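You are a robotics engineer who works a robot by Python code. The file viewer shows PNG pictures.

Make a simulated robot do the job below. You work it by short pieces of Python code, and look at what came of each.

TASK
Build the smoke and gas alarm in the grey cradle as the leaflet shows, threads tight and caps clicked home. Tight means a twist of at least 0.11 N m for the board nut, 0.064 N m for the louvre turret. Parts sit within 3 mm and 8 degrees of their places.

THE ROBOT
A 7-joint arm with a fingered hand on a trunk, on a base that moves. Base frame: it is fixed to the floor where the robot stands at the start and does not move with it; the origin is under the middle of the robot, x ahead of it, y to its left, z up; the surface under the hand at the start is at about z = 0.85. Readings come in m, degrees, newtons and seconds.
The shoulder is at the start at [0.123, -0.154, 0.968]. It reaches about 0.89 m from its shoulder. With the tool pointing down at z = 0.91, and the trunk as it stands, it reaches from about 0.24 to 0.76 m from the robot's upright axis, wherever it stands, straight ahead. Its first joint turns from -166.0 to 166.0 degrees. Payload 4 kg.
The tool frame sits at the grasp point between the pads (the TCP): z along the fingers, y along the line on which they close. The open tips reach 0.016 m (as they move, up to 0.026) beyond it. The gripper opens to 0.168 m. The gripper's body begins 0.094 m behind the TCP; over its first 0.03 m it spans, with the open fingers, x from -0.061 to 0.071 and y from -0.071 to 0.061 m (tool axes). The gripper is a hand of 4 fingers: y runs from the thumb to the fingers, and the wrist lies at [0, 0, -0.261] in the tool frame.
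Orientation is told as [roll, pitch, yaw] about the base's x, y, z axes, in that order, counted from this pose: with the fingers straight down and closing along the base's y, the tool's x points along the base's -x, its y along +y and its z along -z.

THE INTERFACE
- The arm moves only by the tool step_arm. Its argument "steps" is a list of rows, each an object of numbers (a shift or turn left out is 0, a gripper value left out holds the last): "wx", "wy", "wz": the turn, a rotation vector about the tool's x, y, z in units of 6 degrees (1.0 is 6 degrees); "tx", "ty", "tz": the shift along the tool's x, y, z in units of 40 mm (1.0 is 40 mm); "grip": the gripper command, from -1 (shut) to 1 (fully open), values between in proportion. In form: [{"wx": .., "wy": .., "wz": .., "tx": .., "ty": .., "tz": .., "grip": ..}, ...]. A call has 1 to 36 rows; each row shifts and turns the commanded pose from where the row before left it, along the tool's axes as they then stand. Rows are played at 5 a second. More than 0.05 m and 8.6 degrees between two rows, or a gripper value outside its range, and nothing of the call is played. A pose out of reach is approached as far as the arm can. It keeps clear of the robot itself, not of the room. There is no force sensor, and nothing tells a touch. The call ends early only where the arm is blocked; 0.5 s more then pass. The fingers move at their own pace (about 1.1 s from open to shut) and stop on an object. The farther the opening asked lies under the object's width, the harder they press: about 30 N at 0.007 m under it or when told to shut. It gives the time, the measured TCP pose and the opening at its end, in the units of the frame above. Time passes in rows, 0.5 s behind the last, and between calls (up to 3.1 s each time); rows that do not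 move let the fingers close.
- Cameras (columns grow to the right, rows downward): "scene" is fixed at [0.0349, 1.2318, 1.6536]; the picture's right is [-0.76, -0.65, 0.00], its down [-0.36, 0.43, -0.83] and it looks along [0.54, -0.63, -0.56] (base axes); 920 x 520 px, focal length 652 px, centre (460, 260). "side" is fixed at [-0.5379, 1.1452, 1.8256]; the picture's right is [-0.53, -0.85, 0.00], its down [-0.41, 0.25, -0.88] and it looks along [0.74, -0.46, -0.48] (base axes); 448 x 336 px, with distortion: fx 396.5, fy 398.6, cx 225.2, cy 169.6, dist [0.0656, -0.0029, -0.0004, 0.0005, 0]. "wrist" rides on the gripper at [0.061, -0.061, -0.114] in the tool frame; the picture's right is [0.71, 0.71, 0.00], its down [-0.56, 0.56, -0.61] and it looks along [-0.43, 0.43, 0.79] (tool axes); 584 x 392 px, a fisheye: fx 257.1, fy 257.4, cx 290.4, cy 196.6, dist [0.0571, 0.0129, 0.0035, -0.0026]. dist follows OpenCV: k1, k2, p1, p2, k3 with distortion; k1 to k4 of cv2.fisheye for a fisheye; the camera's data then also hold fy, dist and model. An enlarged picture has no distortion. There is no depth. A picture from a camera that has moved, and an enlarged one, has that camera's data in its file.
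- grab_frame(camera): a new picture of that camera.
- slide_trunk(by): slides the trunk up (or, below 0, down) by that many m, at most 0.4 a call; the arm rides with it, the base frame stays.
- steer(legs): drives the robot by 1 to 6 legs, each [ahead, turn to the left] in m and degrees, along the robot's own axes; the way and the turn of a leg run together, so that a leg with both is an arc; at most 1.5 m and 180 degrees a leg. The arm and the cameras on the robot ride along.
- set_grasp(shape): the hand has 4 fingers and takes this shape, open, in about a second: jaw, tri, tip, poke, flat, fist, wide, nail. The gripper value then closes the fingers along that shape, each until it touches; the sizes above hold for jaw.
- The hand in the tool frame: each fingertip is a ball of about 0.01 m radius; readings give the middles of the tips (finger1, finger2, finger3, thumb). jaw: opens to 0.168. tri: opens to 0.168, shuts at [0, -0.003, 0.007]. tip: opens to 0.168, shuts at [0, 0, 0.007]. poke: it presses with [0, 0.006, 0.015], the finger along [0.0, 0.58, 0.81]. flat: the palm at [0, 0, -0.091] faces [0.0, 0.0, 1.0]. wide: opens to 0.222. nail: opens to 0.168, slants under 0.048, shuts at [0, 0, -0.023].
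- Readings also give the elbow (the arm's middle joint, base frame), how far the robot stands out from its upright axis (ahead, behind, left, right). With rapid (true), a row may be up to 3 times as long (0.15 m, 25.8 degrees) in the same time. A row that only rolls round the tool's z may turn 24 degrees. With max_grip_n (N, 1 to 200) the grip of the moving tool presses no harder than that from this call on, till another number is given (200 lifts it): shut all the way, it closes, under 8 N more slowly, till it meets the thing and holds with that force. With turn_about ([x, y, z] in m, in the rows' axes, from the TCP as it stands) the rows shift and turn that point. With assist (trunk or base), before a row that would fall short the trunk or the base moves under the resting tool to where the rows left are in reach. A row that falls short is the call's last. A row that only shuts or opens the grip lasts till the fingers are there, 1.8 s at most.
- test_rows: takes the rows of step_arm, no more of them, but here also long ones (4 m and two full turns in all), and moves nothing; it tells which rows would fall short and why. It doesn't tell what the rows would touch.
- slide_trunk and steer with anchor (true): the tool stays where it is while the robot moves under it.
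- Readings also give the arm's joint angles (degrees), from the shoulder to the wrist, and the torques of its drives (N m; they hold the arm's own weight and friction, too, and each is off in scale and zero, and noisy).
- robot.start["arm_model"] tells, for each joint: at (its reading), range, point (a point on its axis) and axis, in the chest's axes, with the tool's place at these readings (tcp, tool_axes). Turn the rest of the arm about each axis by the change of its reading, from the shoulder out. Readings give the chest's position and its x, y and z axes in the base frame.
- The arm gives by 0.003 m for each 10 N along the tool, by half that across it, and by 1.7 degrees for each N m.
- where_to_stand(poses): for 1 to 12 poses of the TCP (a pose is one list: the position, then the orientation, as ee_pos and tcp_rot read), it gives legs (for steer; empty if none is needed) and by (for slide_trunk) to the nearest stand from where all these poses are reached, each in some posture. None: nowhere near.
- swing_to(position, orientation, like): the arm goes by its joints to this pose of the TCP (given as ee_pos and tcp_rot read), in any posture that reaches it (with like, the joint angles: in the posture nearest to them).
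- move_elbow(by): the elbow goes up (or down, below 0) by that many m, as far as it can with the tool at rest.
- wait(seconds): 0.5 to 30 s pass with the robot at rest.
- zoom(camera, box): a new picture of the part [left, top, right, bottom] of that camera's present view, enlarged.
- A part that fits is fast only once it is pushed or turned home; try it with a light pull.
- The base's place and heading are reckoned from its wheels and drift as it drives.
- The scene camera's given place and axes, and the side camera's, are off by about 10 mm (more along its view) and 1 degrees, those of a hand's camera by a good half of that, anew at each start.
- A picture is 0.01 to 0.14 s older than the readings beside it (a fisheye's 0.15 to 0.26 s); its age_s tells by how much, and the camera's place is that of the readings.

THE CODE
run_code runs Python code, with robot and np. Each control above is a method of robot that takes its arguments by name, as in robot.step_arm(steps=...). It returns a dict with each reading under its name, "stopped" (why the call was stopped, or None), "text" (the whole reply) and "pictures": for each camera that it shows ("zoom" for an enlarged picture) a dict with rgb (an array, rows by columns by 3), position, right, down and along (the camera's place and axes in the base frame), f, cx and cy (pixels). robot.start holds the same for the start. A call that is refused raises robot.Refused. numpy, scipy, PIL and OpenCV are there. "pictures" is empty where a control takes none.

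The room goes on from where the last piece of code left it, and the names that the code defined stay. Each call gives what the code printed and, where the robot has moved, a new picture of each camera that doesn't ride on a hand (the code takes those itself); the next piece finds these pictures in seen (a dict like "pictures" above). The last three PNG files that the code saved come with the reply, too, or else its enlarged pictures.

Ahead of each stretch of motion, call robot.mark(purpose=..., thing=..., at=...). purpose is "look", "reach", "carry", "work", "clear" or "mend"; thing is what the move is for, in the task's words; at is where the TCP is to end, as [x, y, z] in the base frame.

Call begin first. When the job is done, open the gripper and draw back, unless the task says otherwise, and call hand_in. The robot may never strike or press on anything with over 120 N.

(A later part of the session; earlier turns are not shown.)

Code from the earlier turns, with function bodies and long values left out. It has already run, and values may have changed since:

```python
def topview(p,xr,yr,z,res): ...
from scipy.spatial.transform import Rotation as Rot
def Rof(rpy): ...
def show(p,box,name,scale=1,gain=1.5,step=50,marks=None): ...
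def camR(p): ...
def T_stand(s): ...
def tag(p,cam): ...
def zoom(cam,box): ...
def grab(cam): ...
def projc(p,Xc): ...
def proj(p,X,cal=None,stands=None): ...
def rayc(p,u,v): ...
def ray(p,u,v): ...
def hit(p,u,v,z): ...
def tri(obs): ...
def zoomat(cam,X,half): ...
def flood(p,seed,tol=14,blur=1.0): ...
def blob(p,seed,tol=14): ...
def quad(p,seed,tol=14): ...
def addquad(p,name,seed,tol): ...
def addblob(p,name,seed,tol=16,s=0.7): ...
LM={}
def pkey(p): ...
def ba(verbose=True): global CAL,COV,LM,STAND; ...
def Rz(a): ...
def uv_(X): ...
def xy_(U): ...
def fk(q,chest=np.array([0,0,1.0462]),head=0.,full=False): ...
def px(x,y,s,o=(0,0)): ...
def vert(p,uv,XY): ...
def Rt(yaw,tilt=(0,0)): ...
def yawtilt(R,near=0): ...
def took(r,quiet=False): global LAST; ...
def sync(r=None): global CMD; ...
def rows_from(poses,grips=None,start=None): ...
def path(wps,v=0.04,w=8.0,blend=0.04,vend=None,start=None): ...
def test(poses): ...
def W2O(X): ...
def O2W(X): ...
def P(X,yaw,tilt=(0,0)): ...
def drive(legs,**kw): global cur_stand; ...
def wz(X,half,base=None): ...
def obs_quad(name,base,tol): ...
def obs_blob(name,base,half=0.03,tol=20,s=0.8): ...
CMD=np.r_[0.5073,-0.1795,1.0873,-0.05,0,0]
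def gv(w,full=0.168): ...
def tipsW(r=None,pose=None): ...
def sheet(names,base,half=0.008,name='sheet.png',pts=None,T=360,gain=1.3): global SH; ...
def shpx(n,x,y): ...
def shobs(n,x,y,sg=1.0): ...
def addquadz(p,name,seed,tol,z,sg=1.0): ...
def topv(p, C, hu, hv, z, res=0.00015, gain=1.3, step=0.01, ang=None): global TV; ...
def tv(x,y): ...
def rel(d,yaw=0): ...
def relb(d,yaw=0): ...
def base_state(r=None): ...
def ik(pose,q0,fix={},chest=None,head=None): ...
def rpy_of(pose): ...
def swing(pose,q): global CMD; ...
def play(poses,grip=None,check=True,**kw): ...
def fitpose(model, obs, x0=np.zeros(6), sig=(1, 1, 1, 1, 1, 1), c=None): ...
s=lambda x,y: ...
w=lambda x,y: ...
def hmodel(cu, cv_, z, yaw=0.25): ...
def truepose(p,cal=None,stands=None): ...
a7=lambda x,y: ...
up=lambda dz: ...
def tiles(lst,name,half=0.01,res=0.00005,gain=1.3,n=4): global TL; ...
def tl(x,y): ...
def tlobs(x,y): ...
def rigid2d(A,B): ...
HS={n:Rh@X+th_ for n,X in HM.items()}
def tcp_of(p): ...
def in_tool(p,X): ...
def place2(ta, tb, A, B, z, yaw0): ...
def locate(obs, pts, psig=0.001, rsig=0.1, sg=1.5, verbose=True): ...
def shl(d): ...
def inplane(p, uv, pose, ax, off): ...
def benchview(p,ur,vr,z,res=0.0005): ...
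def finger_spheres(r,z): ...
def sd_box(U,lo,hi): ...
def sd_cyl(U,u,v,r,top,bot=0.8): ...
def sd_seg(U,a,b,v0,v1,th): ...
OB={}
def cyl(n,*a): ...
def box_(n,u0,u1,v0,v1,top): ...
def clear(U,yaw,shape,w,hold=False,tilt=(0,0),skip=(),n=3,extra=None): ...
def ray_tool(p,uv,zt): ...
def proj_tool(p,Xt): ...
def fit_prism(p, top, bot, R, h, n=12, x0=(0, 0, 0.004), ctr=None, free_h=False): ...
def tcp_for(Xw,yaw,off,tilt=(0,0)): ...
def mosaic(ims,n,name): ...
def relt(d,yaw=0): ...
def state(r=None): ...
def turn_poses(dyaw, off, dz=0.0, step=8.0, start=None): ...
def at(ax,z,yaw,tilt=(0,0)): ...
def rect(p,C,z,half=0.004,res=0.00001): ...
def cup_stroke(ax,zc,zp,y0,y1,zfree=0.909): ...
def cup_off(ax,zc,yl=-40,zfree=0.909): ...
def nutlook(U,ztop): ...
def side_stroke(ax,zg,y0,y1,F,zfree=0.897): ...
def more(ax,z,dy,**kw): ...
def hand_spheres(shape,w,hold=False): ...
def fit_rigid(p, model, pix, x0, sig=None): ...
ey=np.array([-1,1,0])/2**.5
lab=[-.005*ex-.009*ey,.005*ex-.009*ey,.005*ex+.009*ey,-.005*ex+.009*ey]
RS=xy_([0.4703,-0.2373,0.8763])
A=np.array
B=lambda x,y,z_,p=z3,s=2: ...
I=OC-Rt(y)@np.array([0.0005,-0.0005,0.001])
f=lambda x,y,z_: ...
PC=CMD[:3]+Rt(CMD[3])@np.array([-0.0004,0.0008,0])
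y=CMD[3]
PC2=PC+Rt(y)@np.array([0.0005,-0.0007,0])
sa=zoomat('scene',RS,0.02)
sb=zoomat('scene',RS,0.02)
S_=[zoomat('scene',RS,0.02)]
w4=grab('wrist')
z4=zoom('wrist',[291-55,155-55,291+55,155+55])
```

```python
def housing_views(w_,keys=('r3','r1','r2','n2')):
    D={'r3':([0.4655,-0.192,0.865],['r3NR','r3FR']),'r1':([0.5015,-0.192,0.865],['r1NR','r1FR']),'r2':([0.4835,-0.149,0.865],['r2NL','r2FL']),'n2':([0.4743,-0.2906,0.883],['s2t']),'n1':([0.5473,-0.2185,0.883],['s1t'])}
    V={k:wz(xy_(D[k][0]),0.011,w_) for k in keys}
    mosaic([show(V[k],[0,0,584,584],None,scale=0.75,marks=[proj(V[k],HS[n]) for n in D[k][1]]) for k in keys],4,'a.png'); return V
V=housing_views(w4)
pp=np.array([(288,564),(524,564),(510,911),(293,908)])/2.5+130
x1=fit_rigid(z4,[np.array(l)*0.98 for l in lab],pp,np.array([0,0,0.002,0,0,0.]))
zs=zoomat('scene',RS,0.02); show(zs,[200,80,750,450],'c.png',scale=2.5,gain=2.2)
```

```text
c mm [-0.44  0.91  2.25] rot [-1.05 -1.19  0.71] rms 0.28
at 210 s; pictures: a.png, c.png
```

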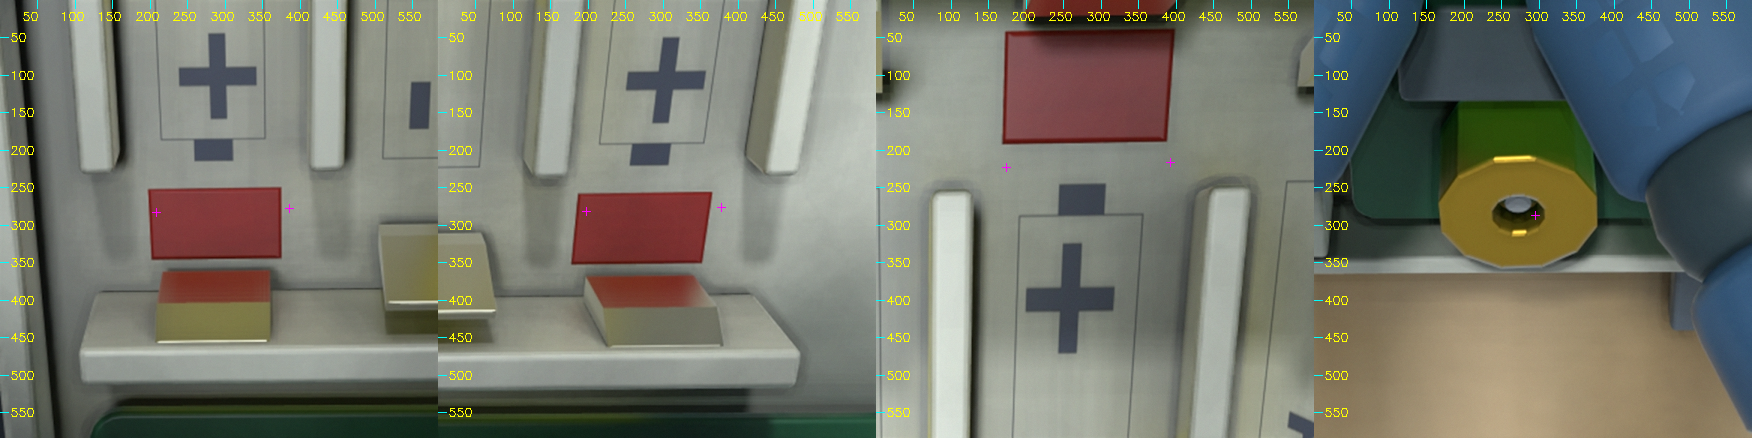

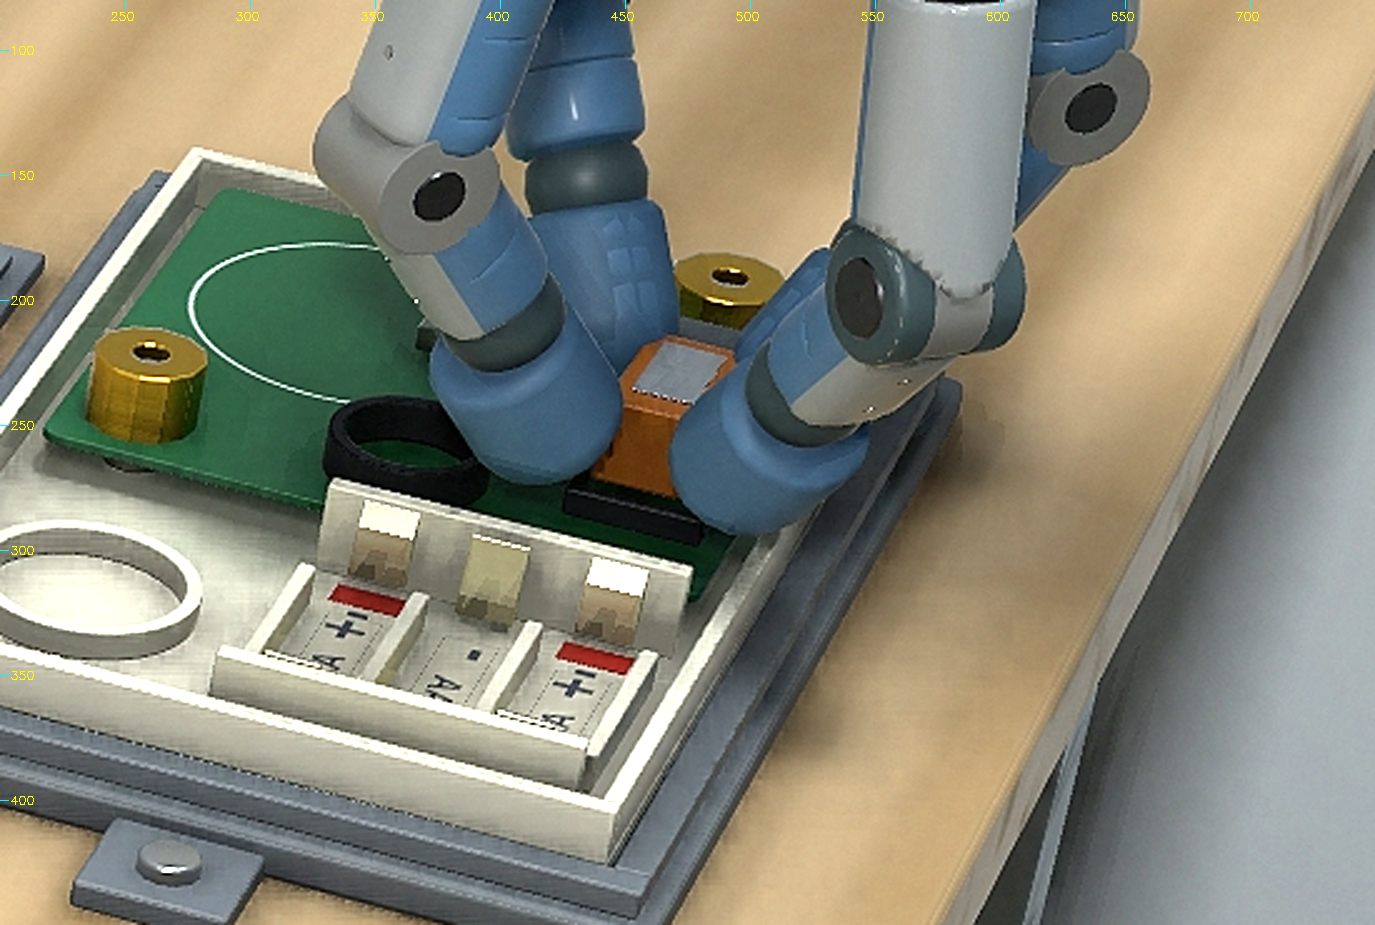

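```python
def mo(x,y,s=0.75,n=438): return A([(x%n)/s,(y%n)/s])
locate([('r3FR',V['r3'],mo(148,189)),('r3NR',V['r3'],mo(281,187)),('r1FR',V['r1'],mo(579,193)),('r1NR',V['r1'],mo(712,192)),('r2FL',V['r2'],mo(1002,144)),('r2NL',V['r2'],mo(1167,141)),('s2t',V['n2'],mo(1518,204))],HS,psig=0.002,rsig=0.15,sg=2.0)
t,R=tcp_of(w4); print('tcp',uv_(t),'cmd',uv_(O2W(CMD[:3])),yawtilt(R,-125))
Rm=Rot.from_rotvec(x1[3:]).as_matrix()
for s_ in (-1,0,1): print(s_,uv_(t+R@(x1[:3]+Rm@(s_*0.013*ey+[0,0,0.0143]))))
f=lambda x,y,z_: uv_(hit(z4,x/2.5+130,y/2.5+130,z_))
print('rim outer base',f(400,200,0.8723),'inner',f(400,289,0.8763),'sides',f(175,670,0.8763),f(626,670,0.8763),'bottom edge',f(400,319,0.8763),f(400,319,0.8773))
```

```text
cam shift (uvz mm) [ 0.46 -1.62  1.  ] [ 0.11  0.3  -0.47] res px [0.3, 2.3, -0.1, 1.4, -1.5, 1.4, 1.2, -0.5, -0.1, -1.3, -1.5, -1.1, 2.8, -2.1]
tcp [ 0.46937494 -0.23639181  0.89562862] cmd [ 0.46894536 -0.23697864  0.895     ] (np.float64(-125.32260903693788), array([-0.08672048,  0.0722602 ]))
-1 [ 0.46983843 -0.22476929  0.87871046]
0 [ 0.46965116 -0.23776211  0.87908569]
1 [ 0.46946388 -0.25075493  0.87946092]
rim outer base [ 0.46959835 -0.22182711  0.8723    ] inner [ 0.46958959 -0.22428151  0.8763    ] sides [ 0.45851571 -0.24452557  0.8763    ] [ 0.48053559 -0.24461721  0.8763    ] bottom edge [ 0.46958325 -0.22576262  0.8763    ] [ 0.46958584 -0.22526104  0.8773    ]
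at 210 s; pictures: none, as the robot has not moved
```

```python
r=play([relb([-0.0001,0.0006,-0.0005]),relb([-0.0001,0.0007,-0.002]),relb([-0.0001,0.0007,-0.004])]); state()
z4=zoom('wrist',[291-55,155-55,291+55,155+55]); show(z4,[130,130,450,560],'b.png',scale=2,gain=2.4)
S_=[sa,zoomat('scene',RS,0.02)]
mosaic([show(p,[420,210,520,310],None,scale=6,gain=2.2) for p in S_],3,'c.png')
```

```text
t 210.6 stopped None ee [0.5029, -0.1527, 0.892] [0.2, -0.1, -126.0] w 0.0254 
 q [72.5, -73.9, 2.7, 127.1, 0.3, 50.0, 37.0] tau [-0.06, 0.38, -7.14, -4.99, 0.04, 0.14, 0.04] chest [0.1001, -0.0006, 1.0474]
 meas-cmd mm [0.1 1.  1. ] deg [-0.06 -0.2  -0.1 ]
tips [[19.8, 0.5, 6.8], [-0.2, 20.6, 4.2], [-20.6, 0.0, 6.6], [-0.2, -18.5, 5.8]]
at 211 s; pictures: scene, side, b.png, c.png
```

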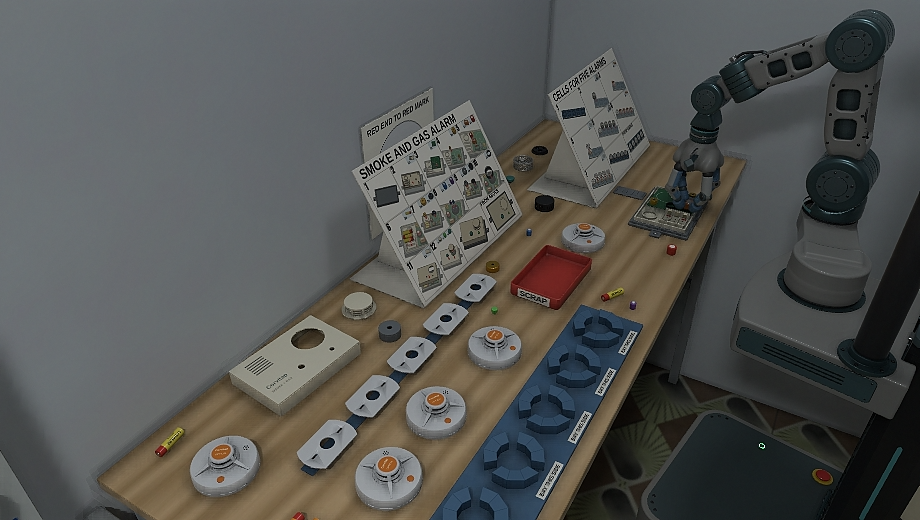

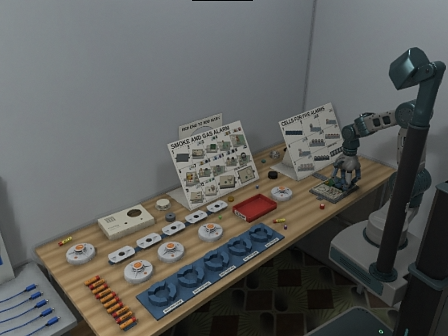

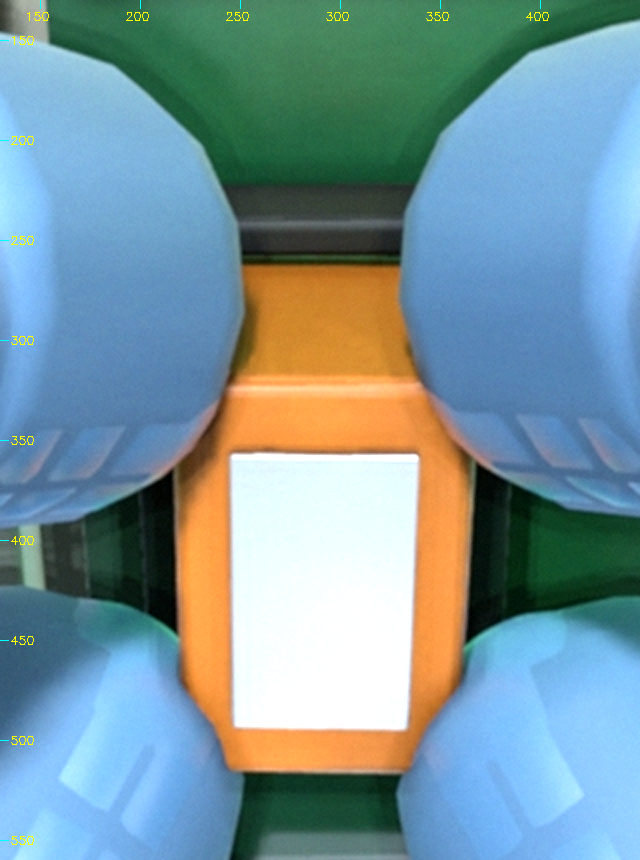

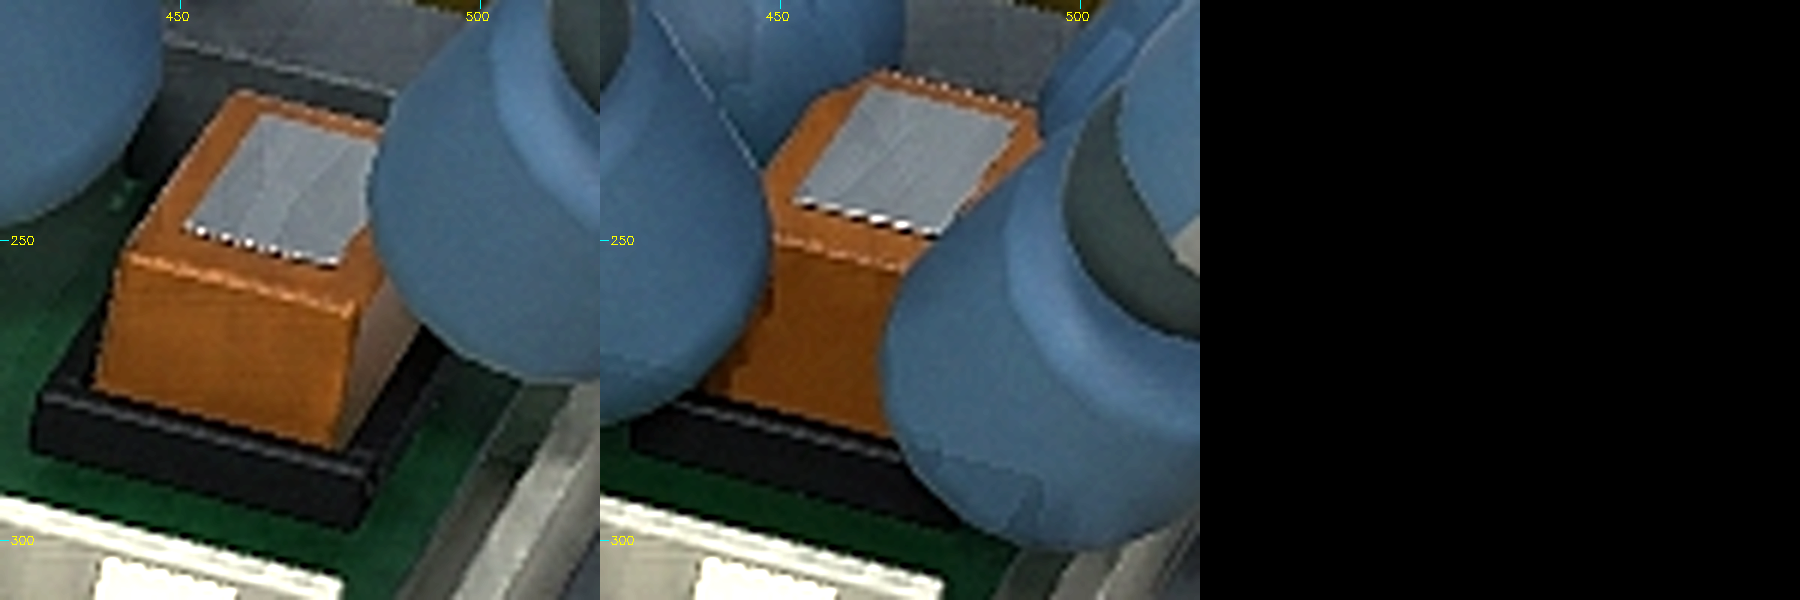

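```python
PC3=CMD.copy(); S_=[sa]
for z_ in (0.8885,0.886):
    r=play([at(PC3,z_,y)]); state(); S_.append(zoomat('scene',RS,0.02))
mosaic([show(p,[420,210,520,310],None,scale=6,gain=2.2) for p in S_],3,'c.png')
```

```text
t 211.1 stopped None ee [0.5018, -0.1531, 0.8904] [0.2, -0.1, -126.0] w 0.0256 
 q [72.5, -73.9, 3.0, 127.2, 0.3, 49.7, 37.0] tau [0.28, 0.31, -6.99, -4.46, 0.08, -0.03, 0.0] chest [0.1003, -0.0005, 1.0474]
 meas-cmd mm [-1.   0.6  1.9] deg [-0.06 -0.2  -0.1 ]
tips [[19.8, 0.5, 6.8], [-0.2, 20.6, 4.2], [-20.6, 0.0, 6.6], [-0.2, -18.5, 5.8]]
t 211.4 stopped None ee [0.5023, -0.1526, 0.889] [0.2, -0.1, -126.0] w 0.0256 
 q [72.4, -73.9, 3.1, 127.3, 0.4, 49.5, 37.0] tau [-0.24, 0.4, -5.05, -2.82, 0.08, -0.18, 0.01] chest [0.1, -0.0004, 1.0475]
 meas-cmd mm [-0.5  1.1  3. ] deg [-0.06 -0.2  -0.1 ]
tips [[19.8, 0.5, 6.8], [-0.2, 20.6, 4.2], [-20.6, 0.0, 6.6], [-0.2, -18.5, 5.8]]
at 211 s; pictures: scene, side, c.png
```

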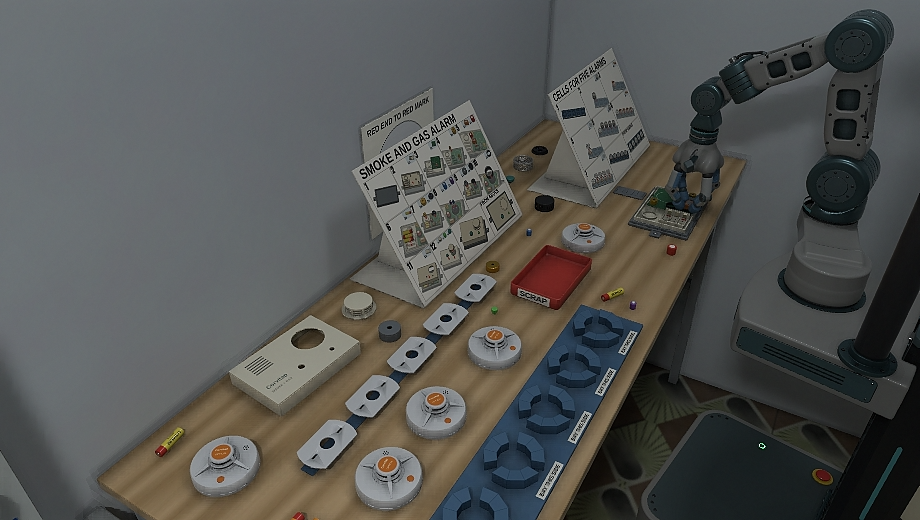

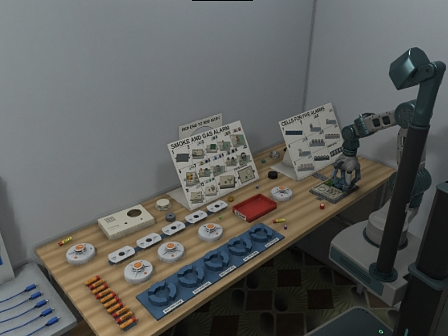

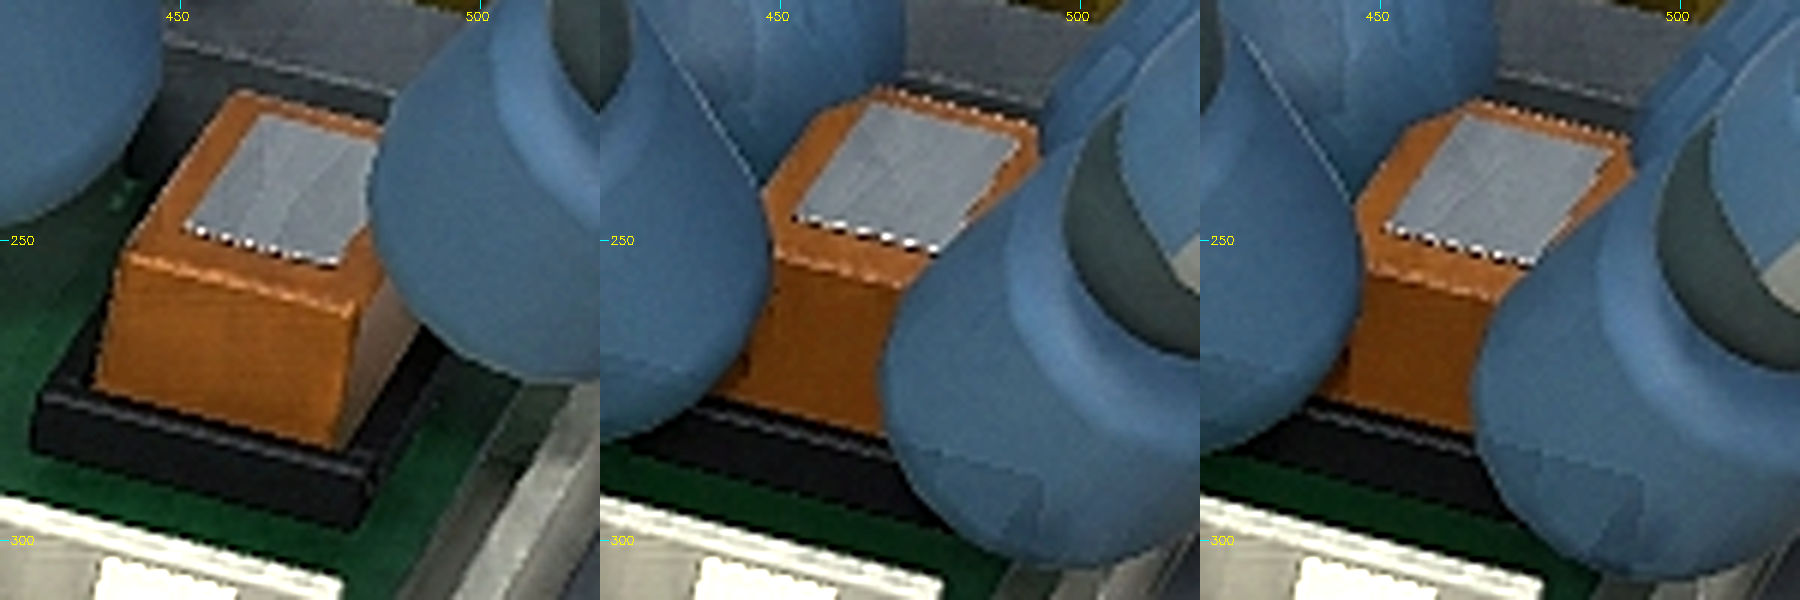

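```python
robot.mark(purpose='work',thing='orange sensor',at=[float(PC3[0]),float(PC3[1]),0.889])
S_=[sa]
r=play([at(PC3,0.8835,y),at(PC3,0.8835,y),at(PC3,0.886,y),at(PC3,0.8882,y)]); state(); S_.append(zoomat('scene',RS,0.02))
r=play([at(PC3,0.8892,y)]); state(); S_.append(zoomat('scene',RS,0.02))
mosaic([show(p,[420,210,520,310],None,scale=6,gain=2.2) for p in S_],3,'c.png')
```

```text
t 212.4 stopped None ee [0.5023, -0.1525, 0.8891] [0.2, -0.2, -126.0] w 0.0255 
 q [72.3, -73.8, 3.0, 127.3, 0.4, 49.7, 37.0] tau [0.46, 0.52, -7.5, -4.83, -0.11, 0.13, -0.01] chest [0.1003, -0.0005, 1.0471]
 meas-cmd mm [-0.5  1.2  0.9] deg [-0.06 -0.28 -0.04]
tips [[19.8, 0.5, 6.8], [-0.2, 20.6, 4.2], [-20.6, 0.0, 6.6], [0.2, -18.5, 4.1]]
t 212.8 stopped None ee [0.5023, -0.1526, 0.8893] [0.2, -0.2, -126.0] w 0.0255 
 q [72.3, -73.8, 2.9, 127.4, 0.3, 49.7, 37.0] tau [0.43, 0.14, -8.62, -5.52, -0.05, 0.21, -0.01] chest [0.1005, -0.0005, 1.0473]
 meas-cmd mm [-0.5  1.1  0.1] deg [-0.06 -0.28 -0.04]
tips [[19.8, 0.5, 6.8], [-0.2, 20.6, 4.2], [-20.6, 0.0, 6.6], [0.2, -18.5, 4.1]]
at 213 s; pictures: scene, side, c.png
```

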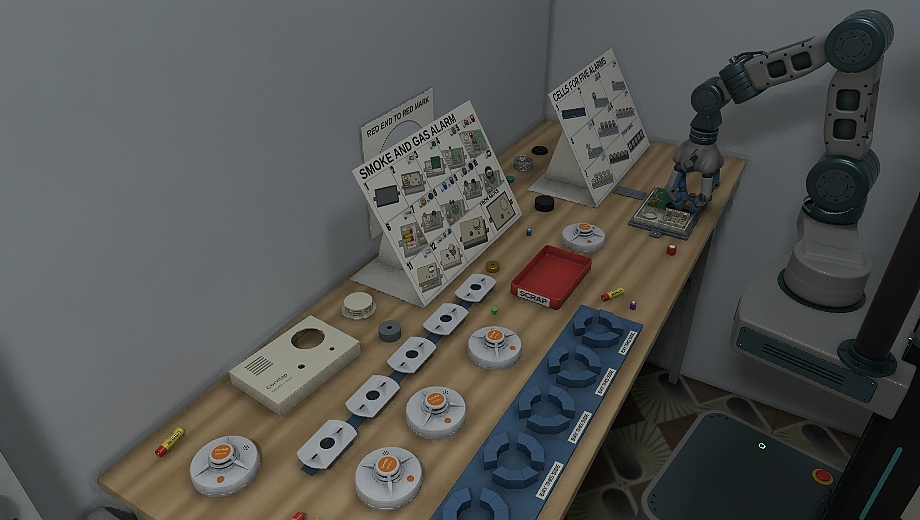

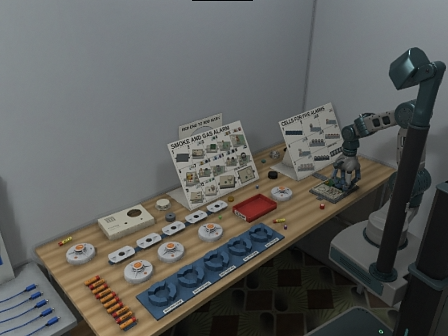

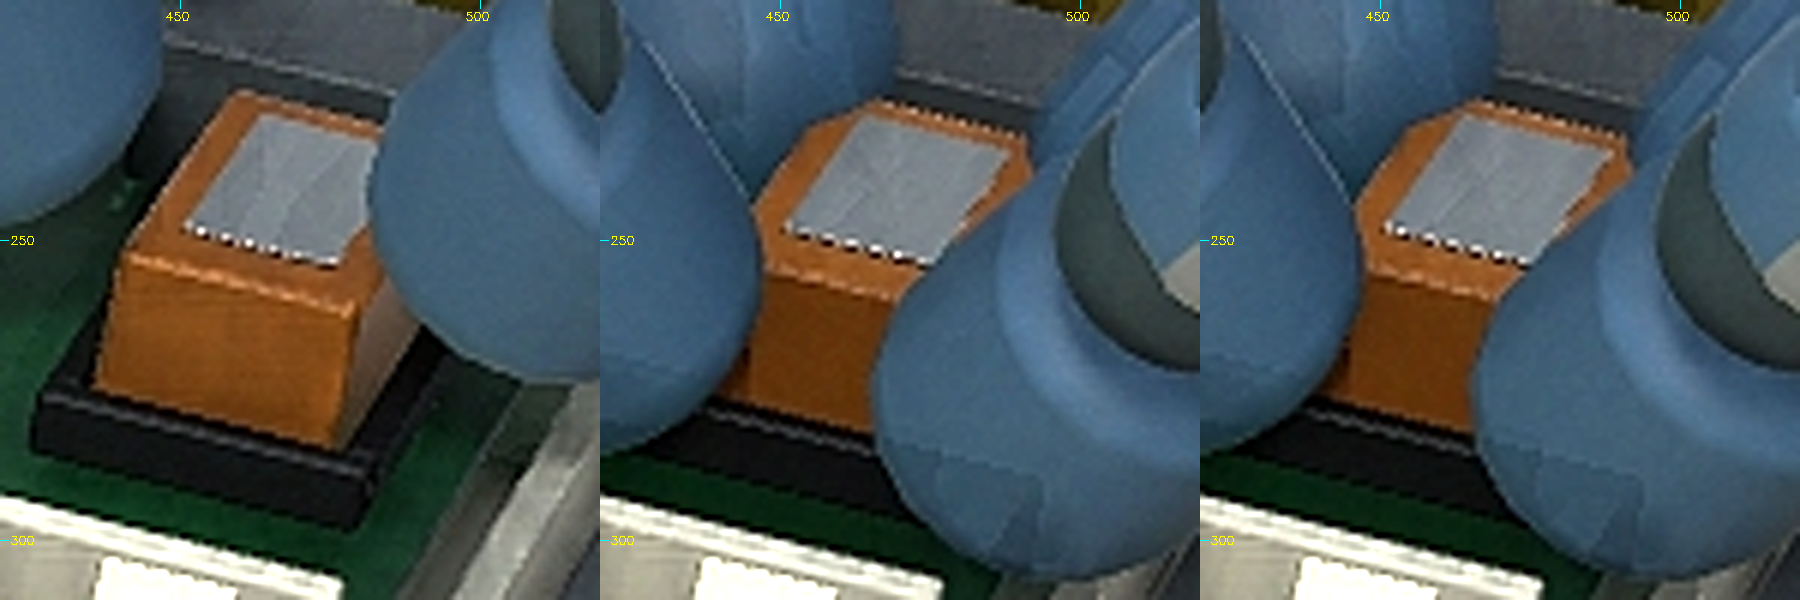

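```python
box_('orangeS',0.4615,0.4775,-0.2506,-0.2246,0.8866); box_('rsock',0.4585,0.4803,-0.2533,-0.2219,0.8763)
robot.mark(purpose='clear',thing='orange sensor',at=[float(PC3[0]),float(PC3[1]),0.91])
play([at(PC3,0.8888,y),at(PC3,0.8888,y),at(PC3,0.892,y),at(PC3,0.899,y)],grip=[None,gv(0.034),gv(0.034),gv(0.034)],max_grip_n=200,quiet=True)
RD=uv_(LM['red'])
robot.mark(purpose='reach',thing='red sensor',at=[float(x) for x in W2O(xy_([RD[0],RD[1],0.8725]))])
ps=path([at(PC3,0.918,y),P(xy_([RD[0],RD[1]-0.015,0.915]),-125.2),P(xy_([RD[0],RD[1],0.897]),-125.2)],v=0.04,blend=0.02)
print(len(ps),min(clear(uv_(O2W(p[:3])),p[3],'jaw',0.034,n=1)[0] for p in ps[1:]))
r=play(ps,grip=gv(0.031)); state()
w1=grab('wrist'); z=wz(LM['red'],0.03,w1); show(z,[0,0,584,584],'b.png',scale=1.5,marks=[proj(z,LM['red'])])
S_=[sa,zoomat('scene',RS,0.02)]
mosaic([show(p,[420,210,520,310],None,scale=6,gain=2.2) for p in S_],2,'c.png')
```

```text
7 (14.6, 'red', 'f29')
t 216.5 stopped None ee [0.457, 0.0241, 0.8983] [0.0, -0.1, -125.5] w 0.0308 
 q [53.0, -91.7, -6.1, 135.6, -0.1, 50.6, 74.1] tau [0.13, 0.08, -5.56, -4.96, -0.17, -0.13, 0.01] chest [0.1003, -0.0006, 1.0474]
 meas-cmd mm [-1.4  0.6  1.3] deg [-0.26 -0.08  0.06]
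tips [[25.1, 0.1, 7.5], [0.4, 25.0, 6.1], [-24.6, 0.5, 6.6], [0.2, -25.2, 6.8]]
at 216 s; pictures: scene, side, b.png, c.png
```

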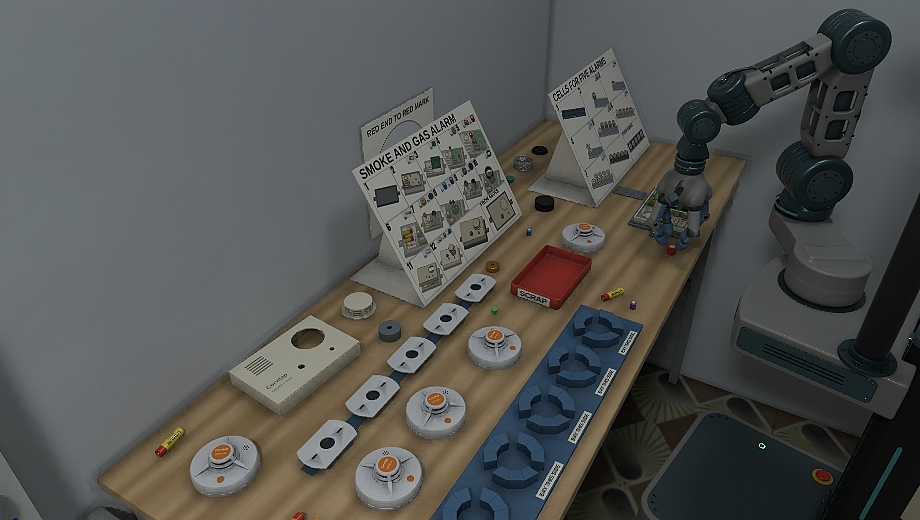

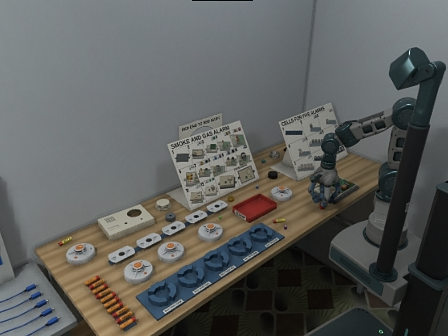

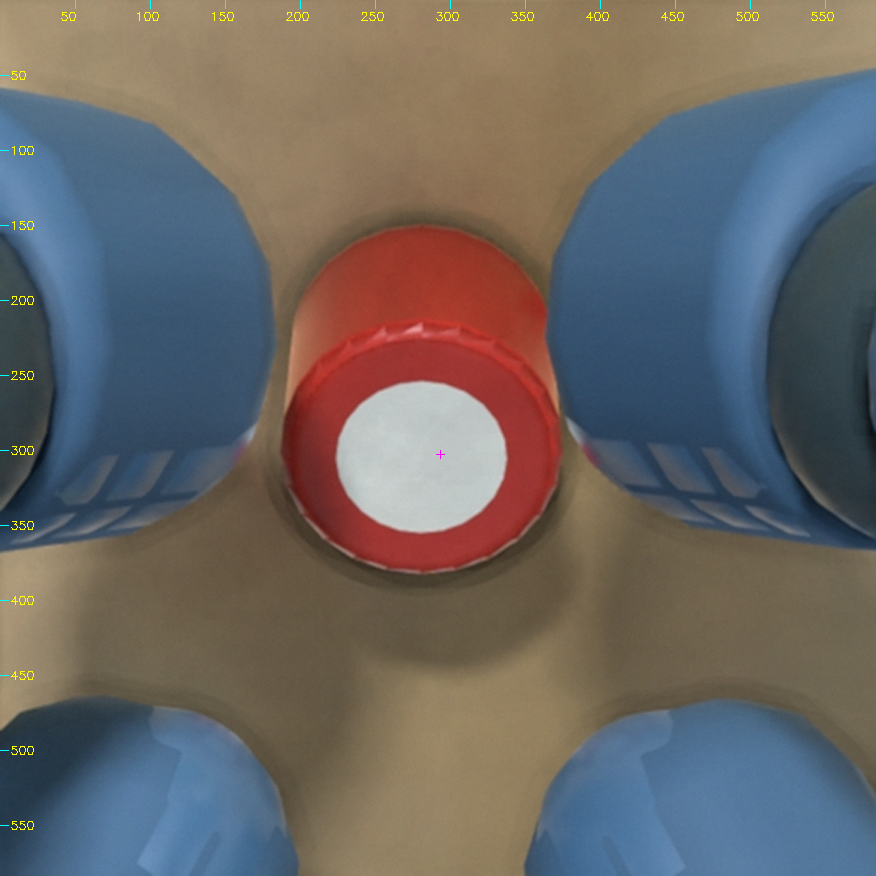

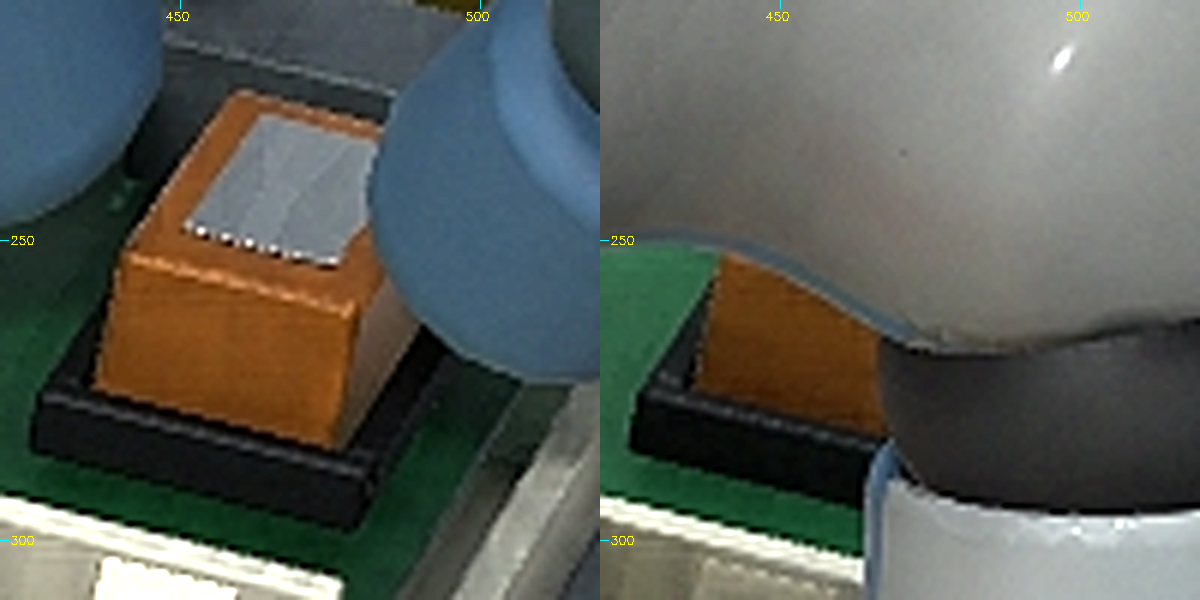

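```python
o=ray_tool(z,(421/1.5,457/1.5),0.8980-0.8698); print(o*1000)
print('bottom near',uv_(hit(z,421/1.5,226/1.5,0.8515)),'top far',uv_(hit(z,421/1.5,572/1.5,0.8693)),'disc',uv_(hit(z,336/1.5,457/1.5,0.8698))-uv_(hit(z,507/1.5,457/1.5,0.8698)),'dia',uv_(hit(z,282/1.5,455/1.5,0.869))-uv_(hit(z,560/1.5,455/1.5,0.869)))
g=relt([o[0],o[1],0]); g[2]=0.8722; m=g.copy(); m[2]=0.888
r=play(path([m,g],v=0.012,blend=0.004,vend=[.6,.3])); 
za=zoom('wrist',[291-45,170-45,291+45,170+45])
r=play([CMD.copy(),rel([0,0,0.004]),rel([0,0,0.012])],grip=-1,max_grip_n=10); state()
zb=zoom('wrist',[291-45,170-45,291+45,170+45])
mosaic([show(p,[120,120,470,470],None,scale=2.4) for p in (za,zb)],2,'b.png')
```

```text
[ 0.11102178  1.15195318 28.2       ]
bottom near [ 0.45390458 -0.04515186  0.8515    ] top far [ 0.45377514 -0.06407806  0.8693    ] disc [-1.19852092e-02  7.95343302e-05  0.00000000e+00] dia [-0.01958213  0.00012998  0.        ]
t 217.5 stopped None ee [0.459, 0.0226, 0.8724] [0.0, -0.1, -125.4] w 0.0308 
 q [52.6, -90.9, -2.4, 137.8, -0.2, 44.7, 73.7] tau [0.2, -0.21, -6.52, -4.6, 0.02, -0.09, 0.01] chest [0.1005, -0.0005, 1.0474]
 meas-cmd mm [-0.4 -0.4  0.2] deg [-0.16 -0.08  0.06]
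t 219.0 stopped None ee [0.4591, 0.0241, 0.8851] [0.0, 0.0, -125.4] w 0.0159 
 q [52.7, -91.0, -4.4, 136.9, -0.2, 47.5, 73.7] tau [-0.1, 0.2, -5.81, -5.14, -0.1, -0.08, -0.01] chest [0.1004, -0.0005, 1.0474]
 meas-cmd mm [-0.3  1.1  0.9] deg [-0.16  0.    0.  ]
tips [[16.1, 0.3, 6.3], [0.3, 18.1, 5.4], [-17.3, 0.4, 5.9], [0.2, -16.0, 6.4]]
at 219 s; pictures: scene, side, b.png
```

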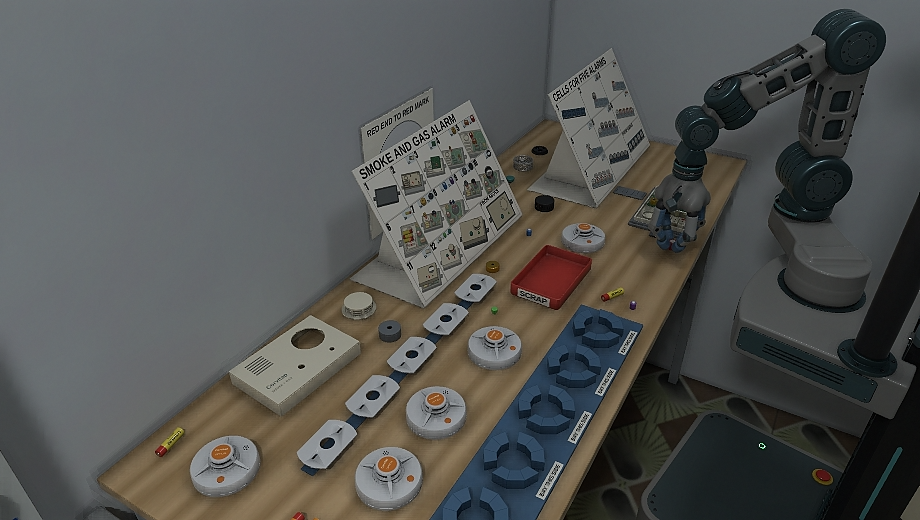

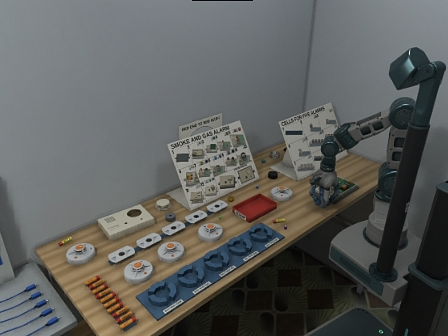

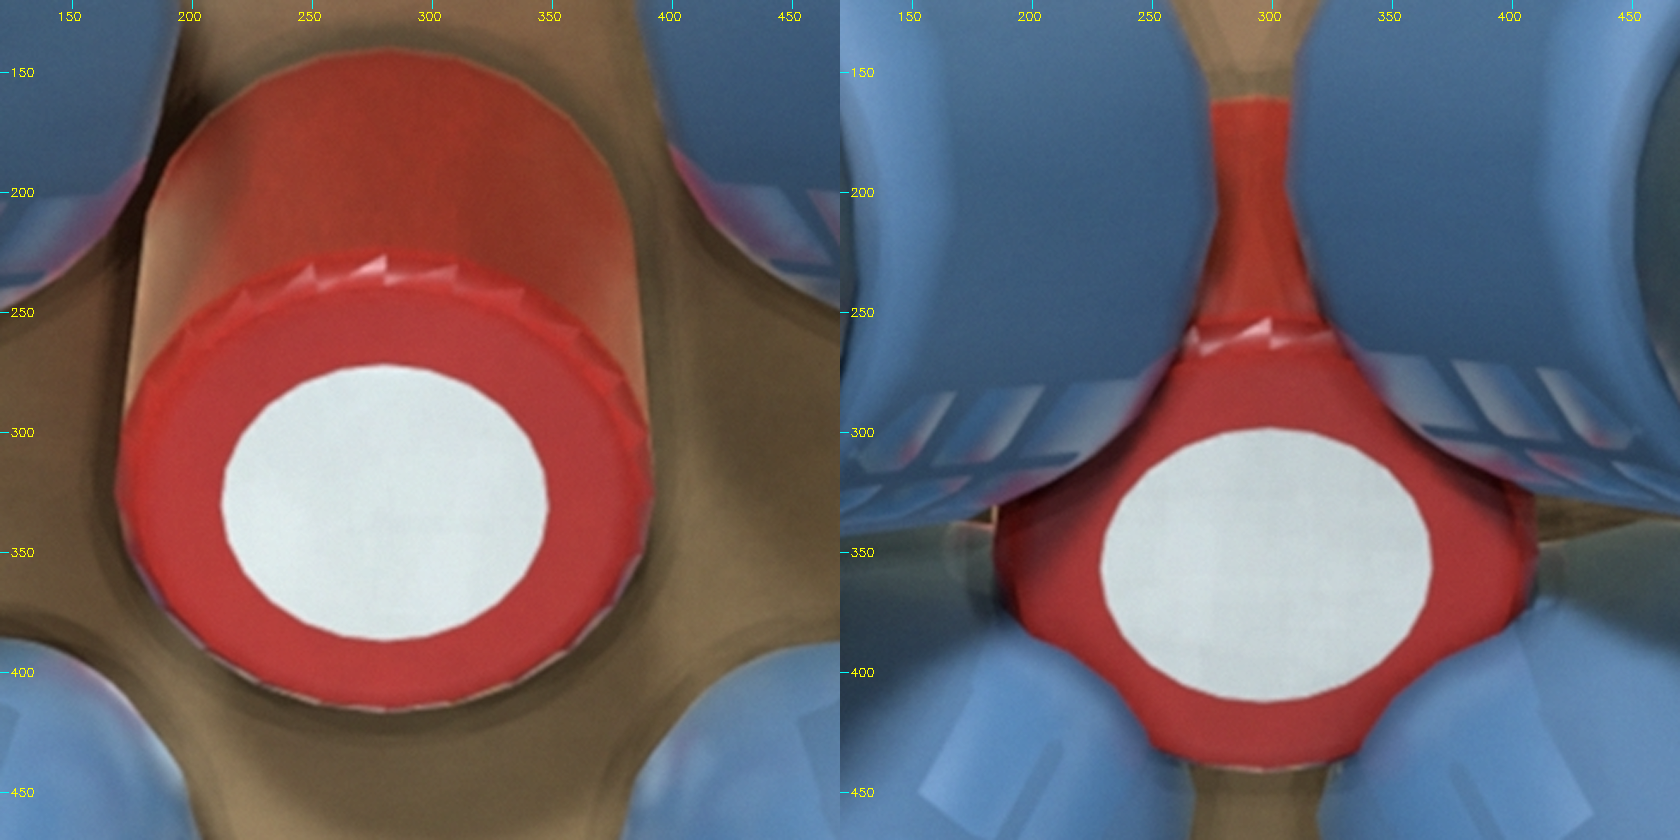

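```python
OB.pop('red',None)
q=lambda x,y: (x/2.4+120,y/2.4+120)
print('before',ray_tool(za,q(385,502.5),0.0032)*1000,ray_tool(za,q(388,46),0.0032+0.0183)*1000)
RT_=ray_tool(zb,q(426,565),0.0014); RBe=ray_tool(zb,q(415,96),0.0014+0.0183); print('after',RT_*1000,RBe*1000)
RB=RT_+[0,0,0.0183]
CS=xy_([0.506,-0.2225,0.879]); yaw=-125.2
Xh=tcp_for(CS+[0,0,0.008],yaw,RB); print(uv_(Xh))
robot.mark(purpose='carry',thing='red sensor',at=[float(x) for x in W2O(Xh-[0,0,0.015])])
a=CMD.copy(); a[2]=0.918
ps=path([a,P(Xh+xy_([-0.003,0.012,0.012]),yaw),P(Xh,yaw)],v=0.035,blend=0.025)
print(len(ps),min(clear(uv_(O2W(p[:3])),p[3],'jaw',0.016,n=1,extra=np.array([[0,0,0.010,0.0105]]))[0] for p in ps[2:]))
r=play(ps); state()
w3=grab('wrist'); show(w3,[0,0,584,392],'c.png',scale=2)
z3=zoom('wrist',[291-55,155-55,291+55,155+55]); show(z3,[0,0,584,584],'b.png',scale=2)
V=housing_views(w3,('r3','r1','r2','n1'))
```

```text
before [ 0.43959122 -1.36970829  3.2       ] [ 6.78941532 -7.57925035 21.5       ]
after [0.41895554 0.72427259 1.4       ] [ 6.67125907 -6.00799478 19.7       ]
[ 0.50519162 -0.22228411  0.9067    ]
8 (6.5, 'csock', 'load')
t 221.1 stopped None ee [0.5347, -0.1319, 0.9075] [-0.1, 0.0, -125.4] w 0.0156 
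 q [64.1, -67.1, 3.0, 123.0, -0.2, 54.1, 38.5] tau [0.4, -0.46, -8.13, -5.14, 0.04, -0.09, 0.03] chest [0.1003, -0.0005, 1.0474]
 meas-cmd mm [-1.6  1.8  0.8] deg [-0.16  0.06  0.08]
tips [[16.1, 0.3, 6.3], [0.3, 18.1, 5.4], [-17.3, 0.4, 5.9], [0.2, -16.0, 6.4]]
at 221 s; pictures: scene, side, c.png, b.png, a.png
```

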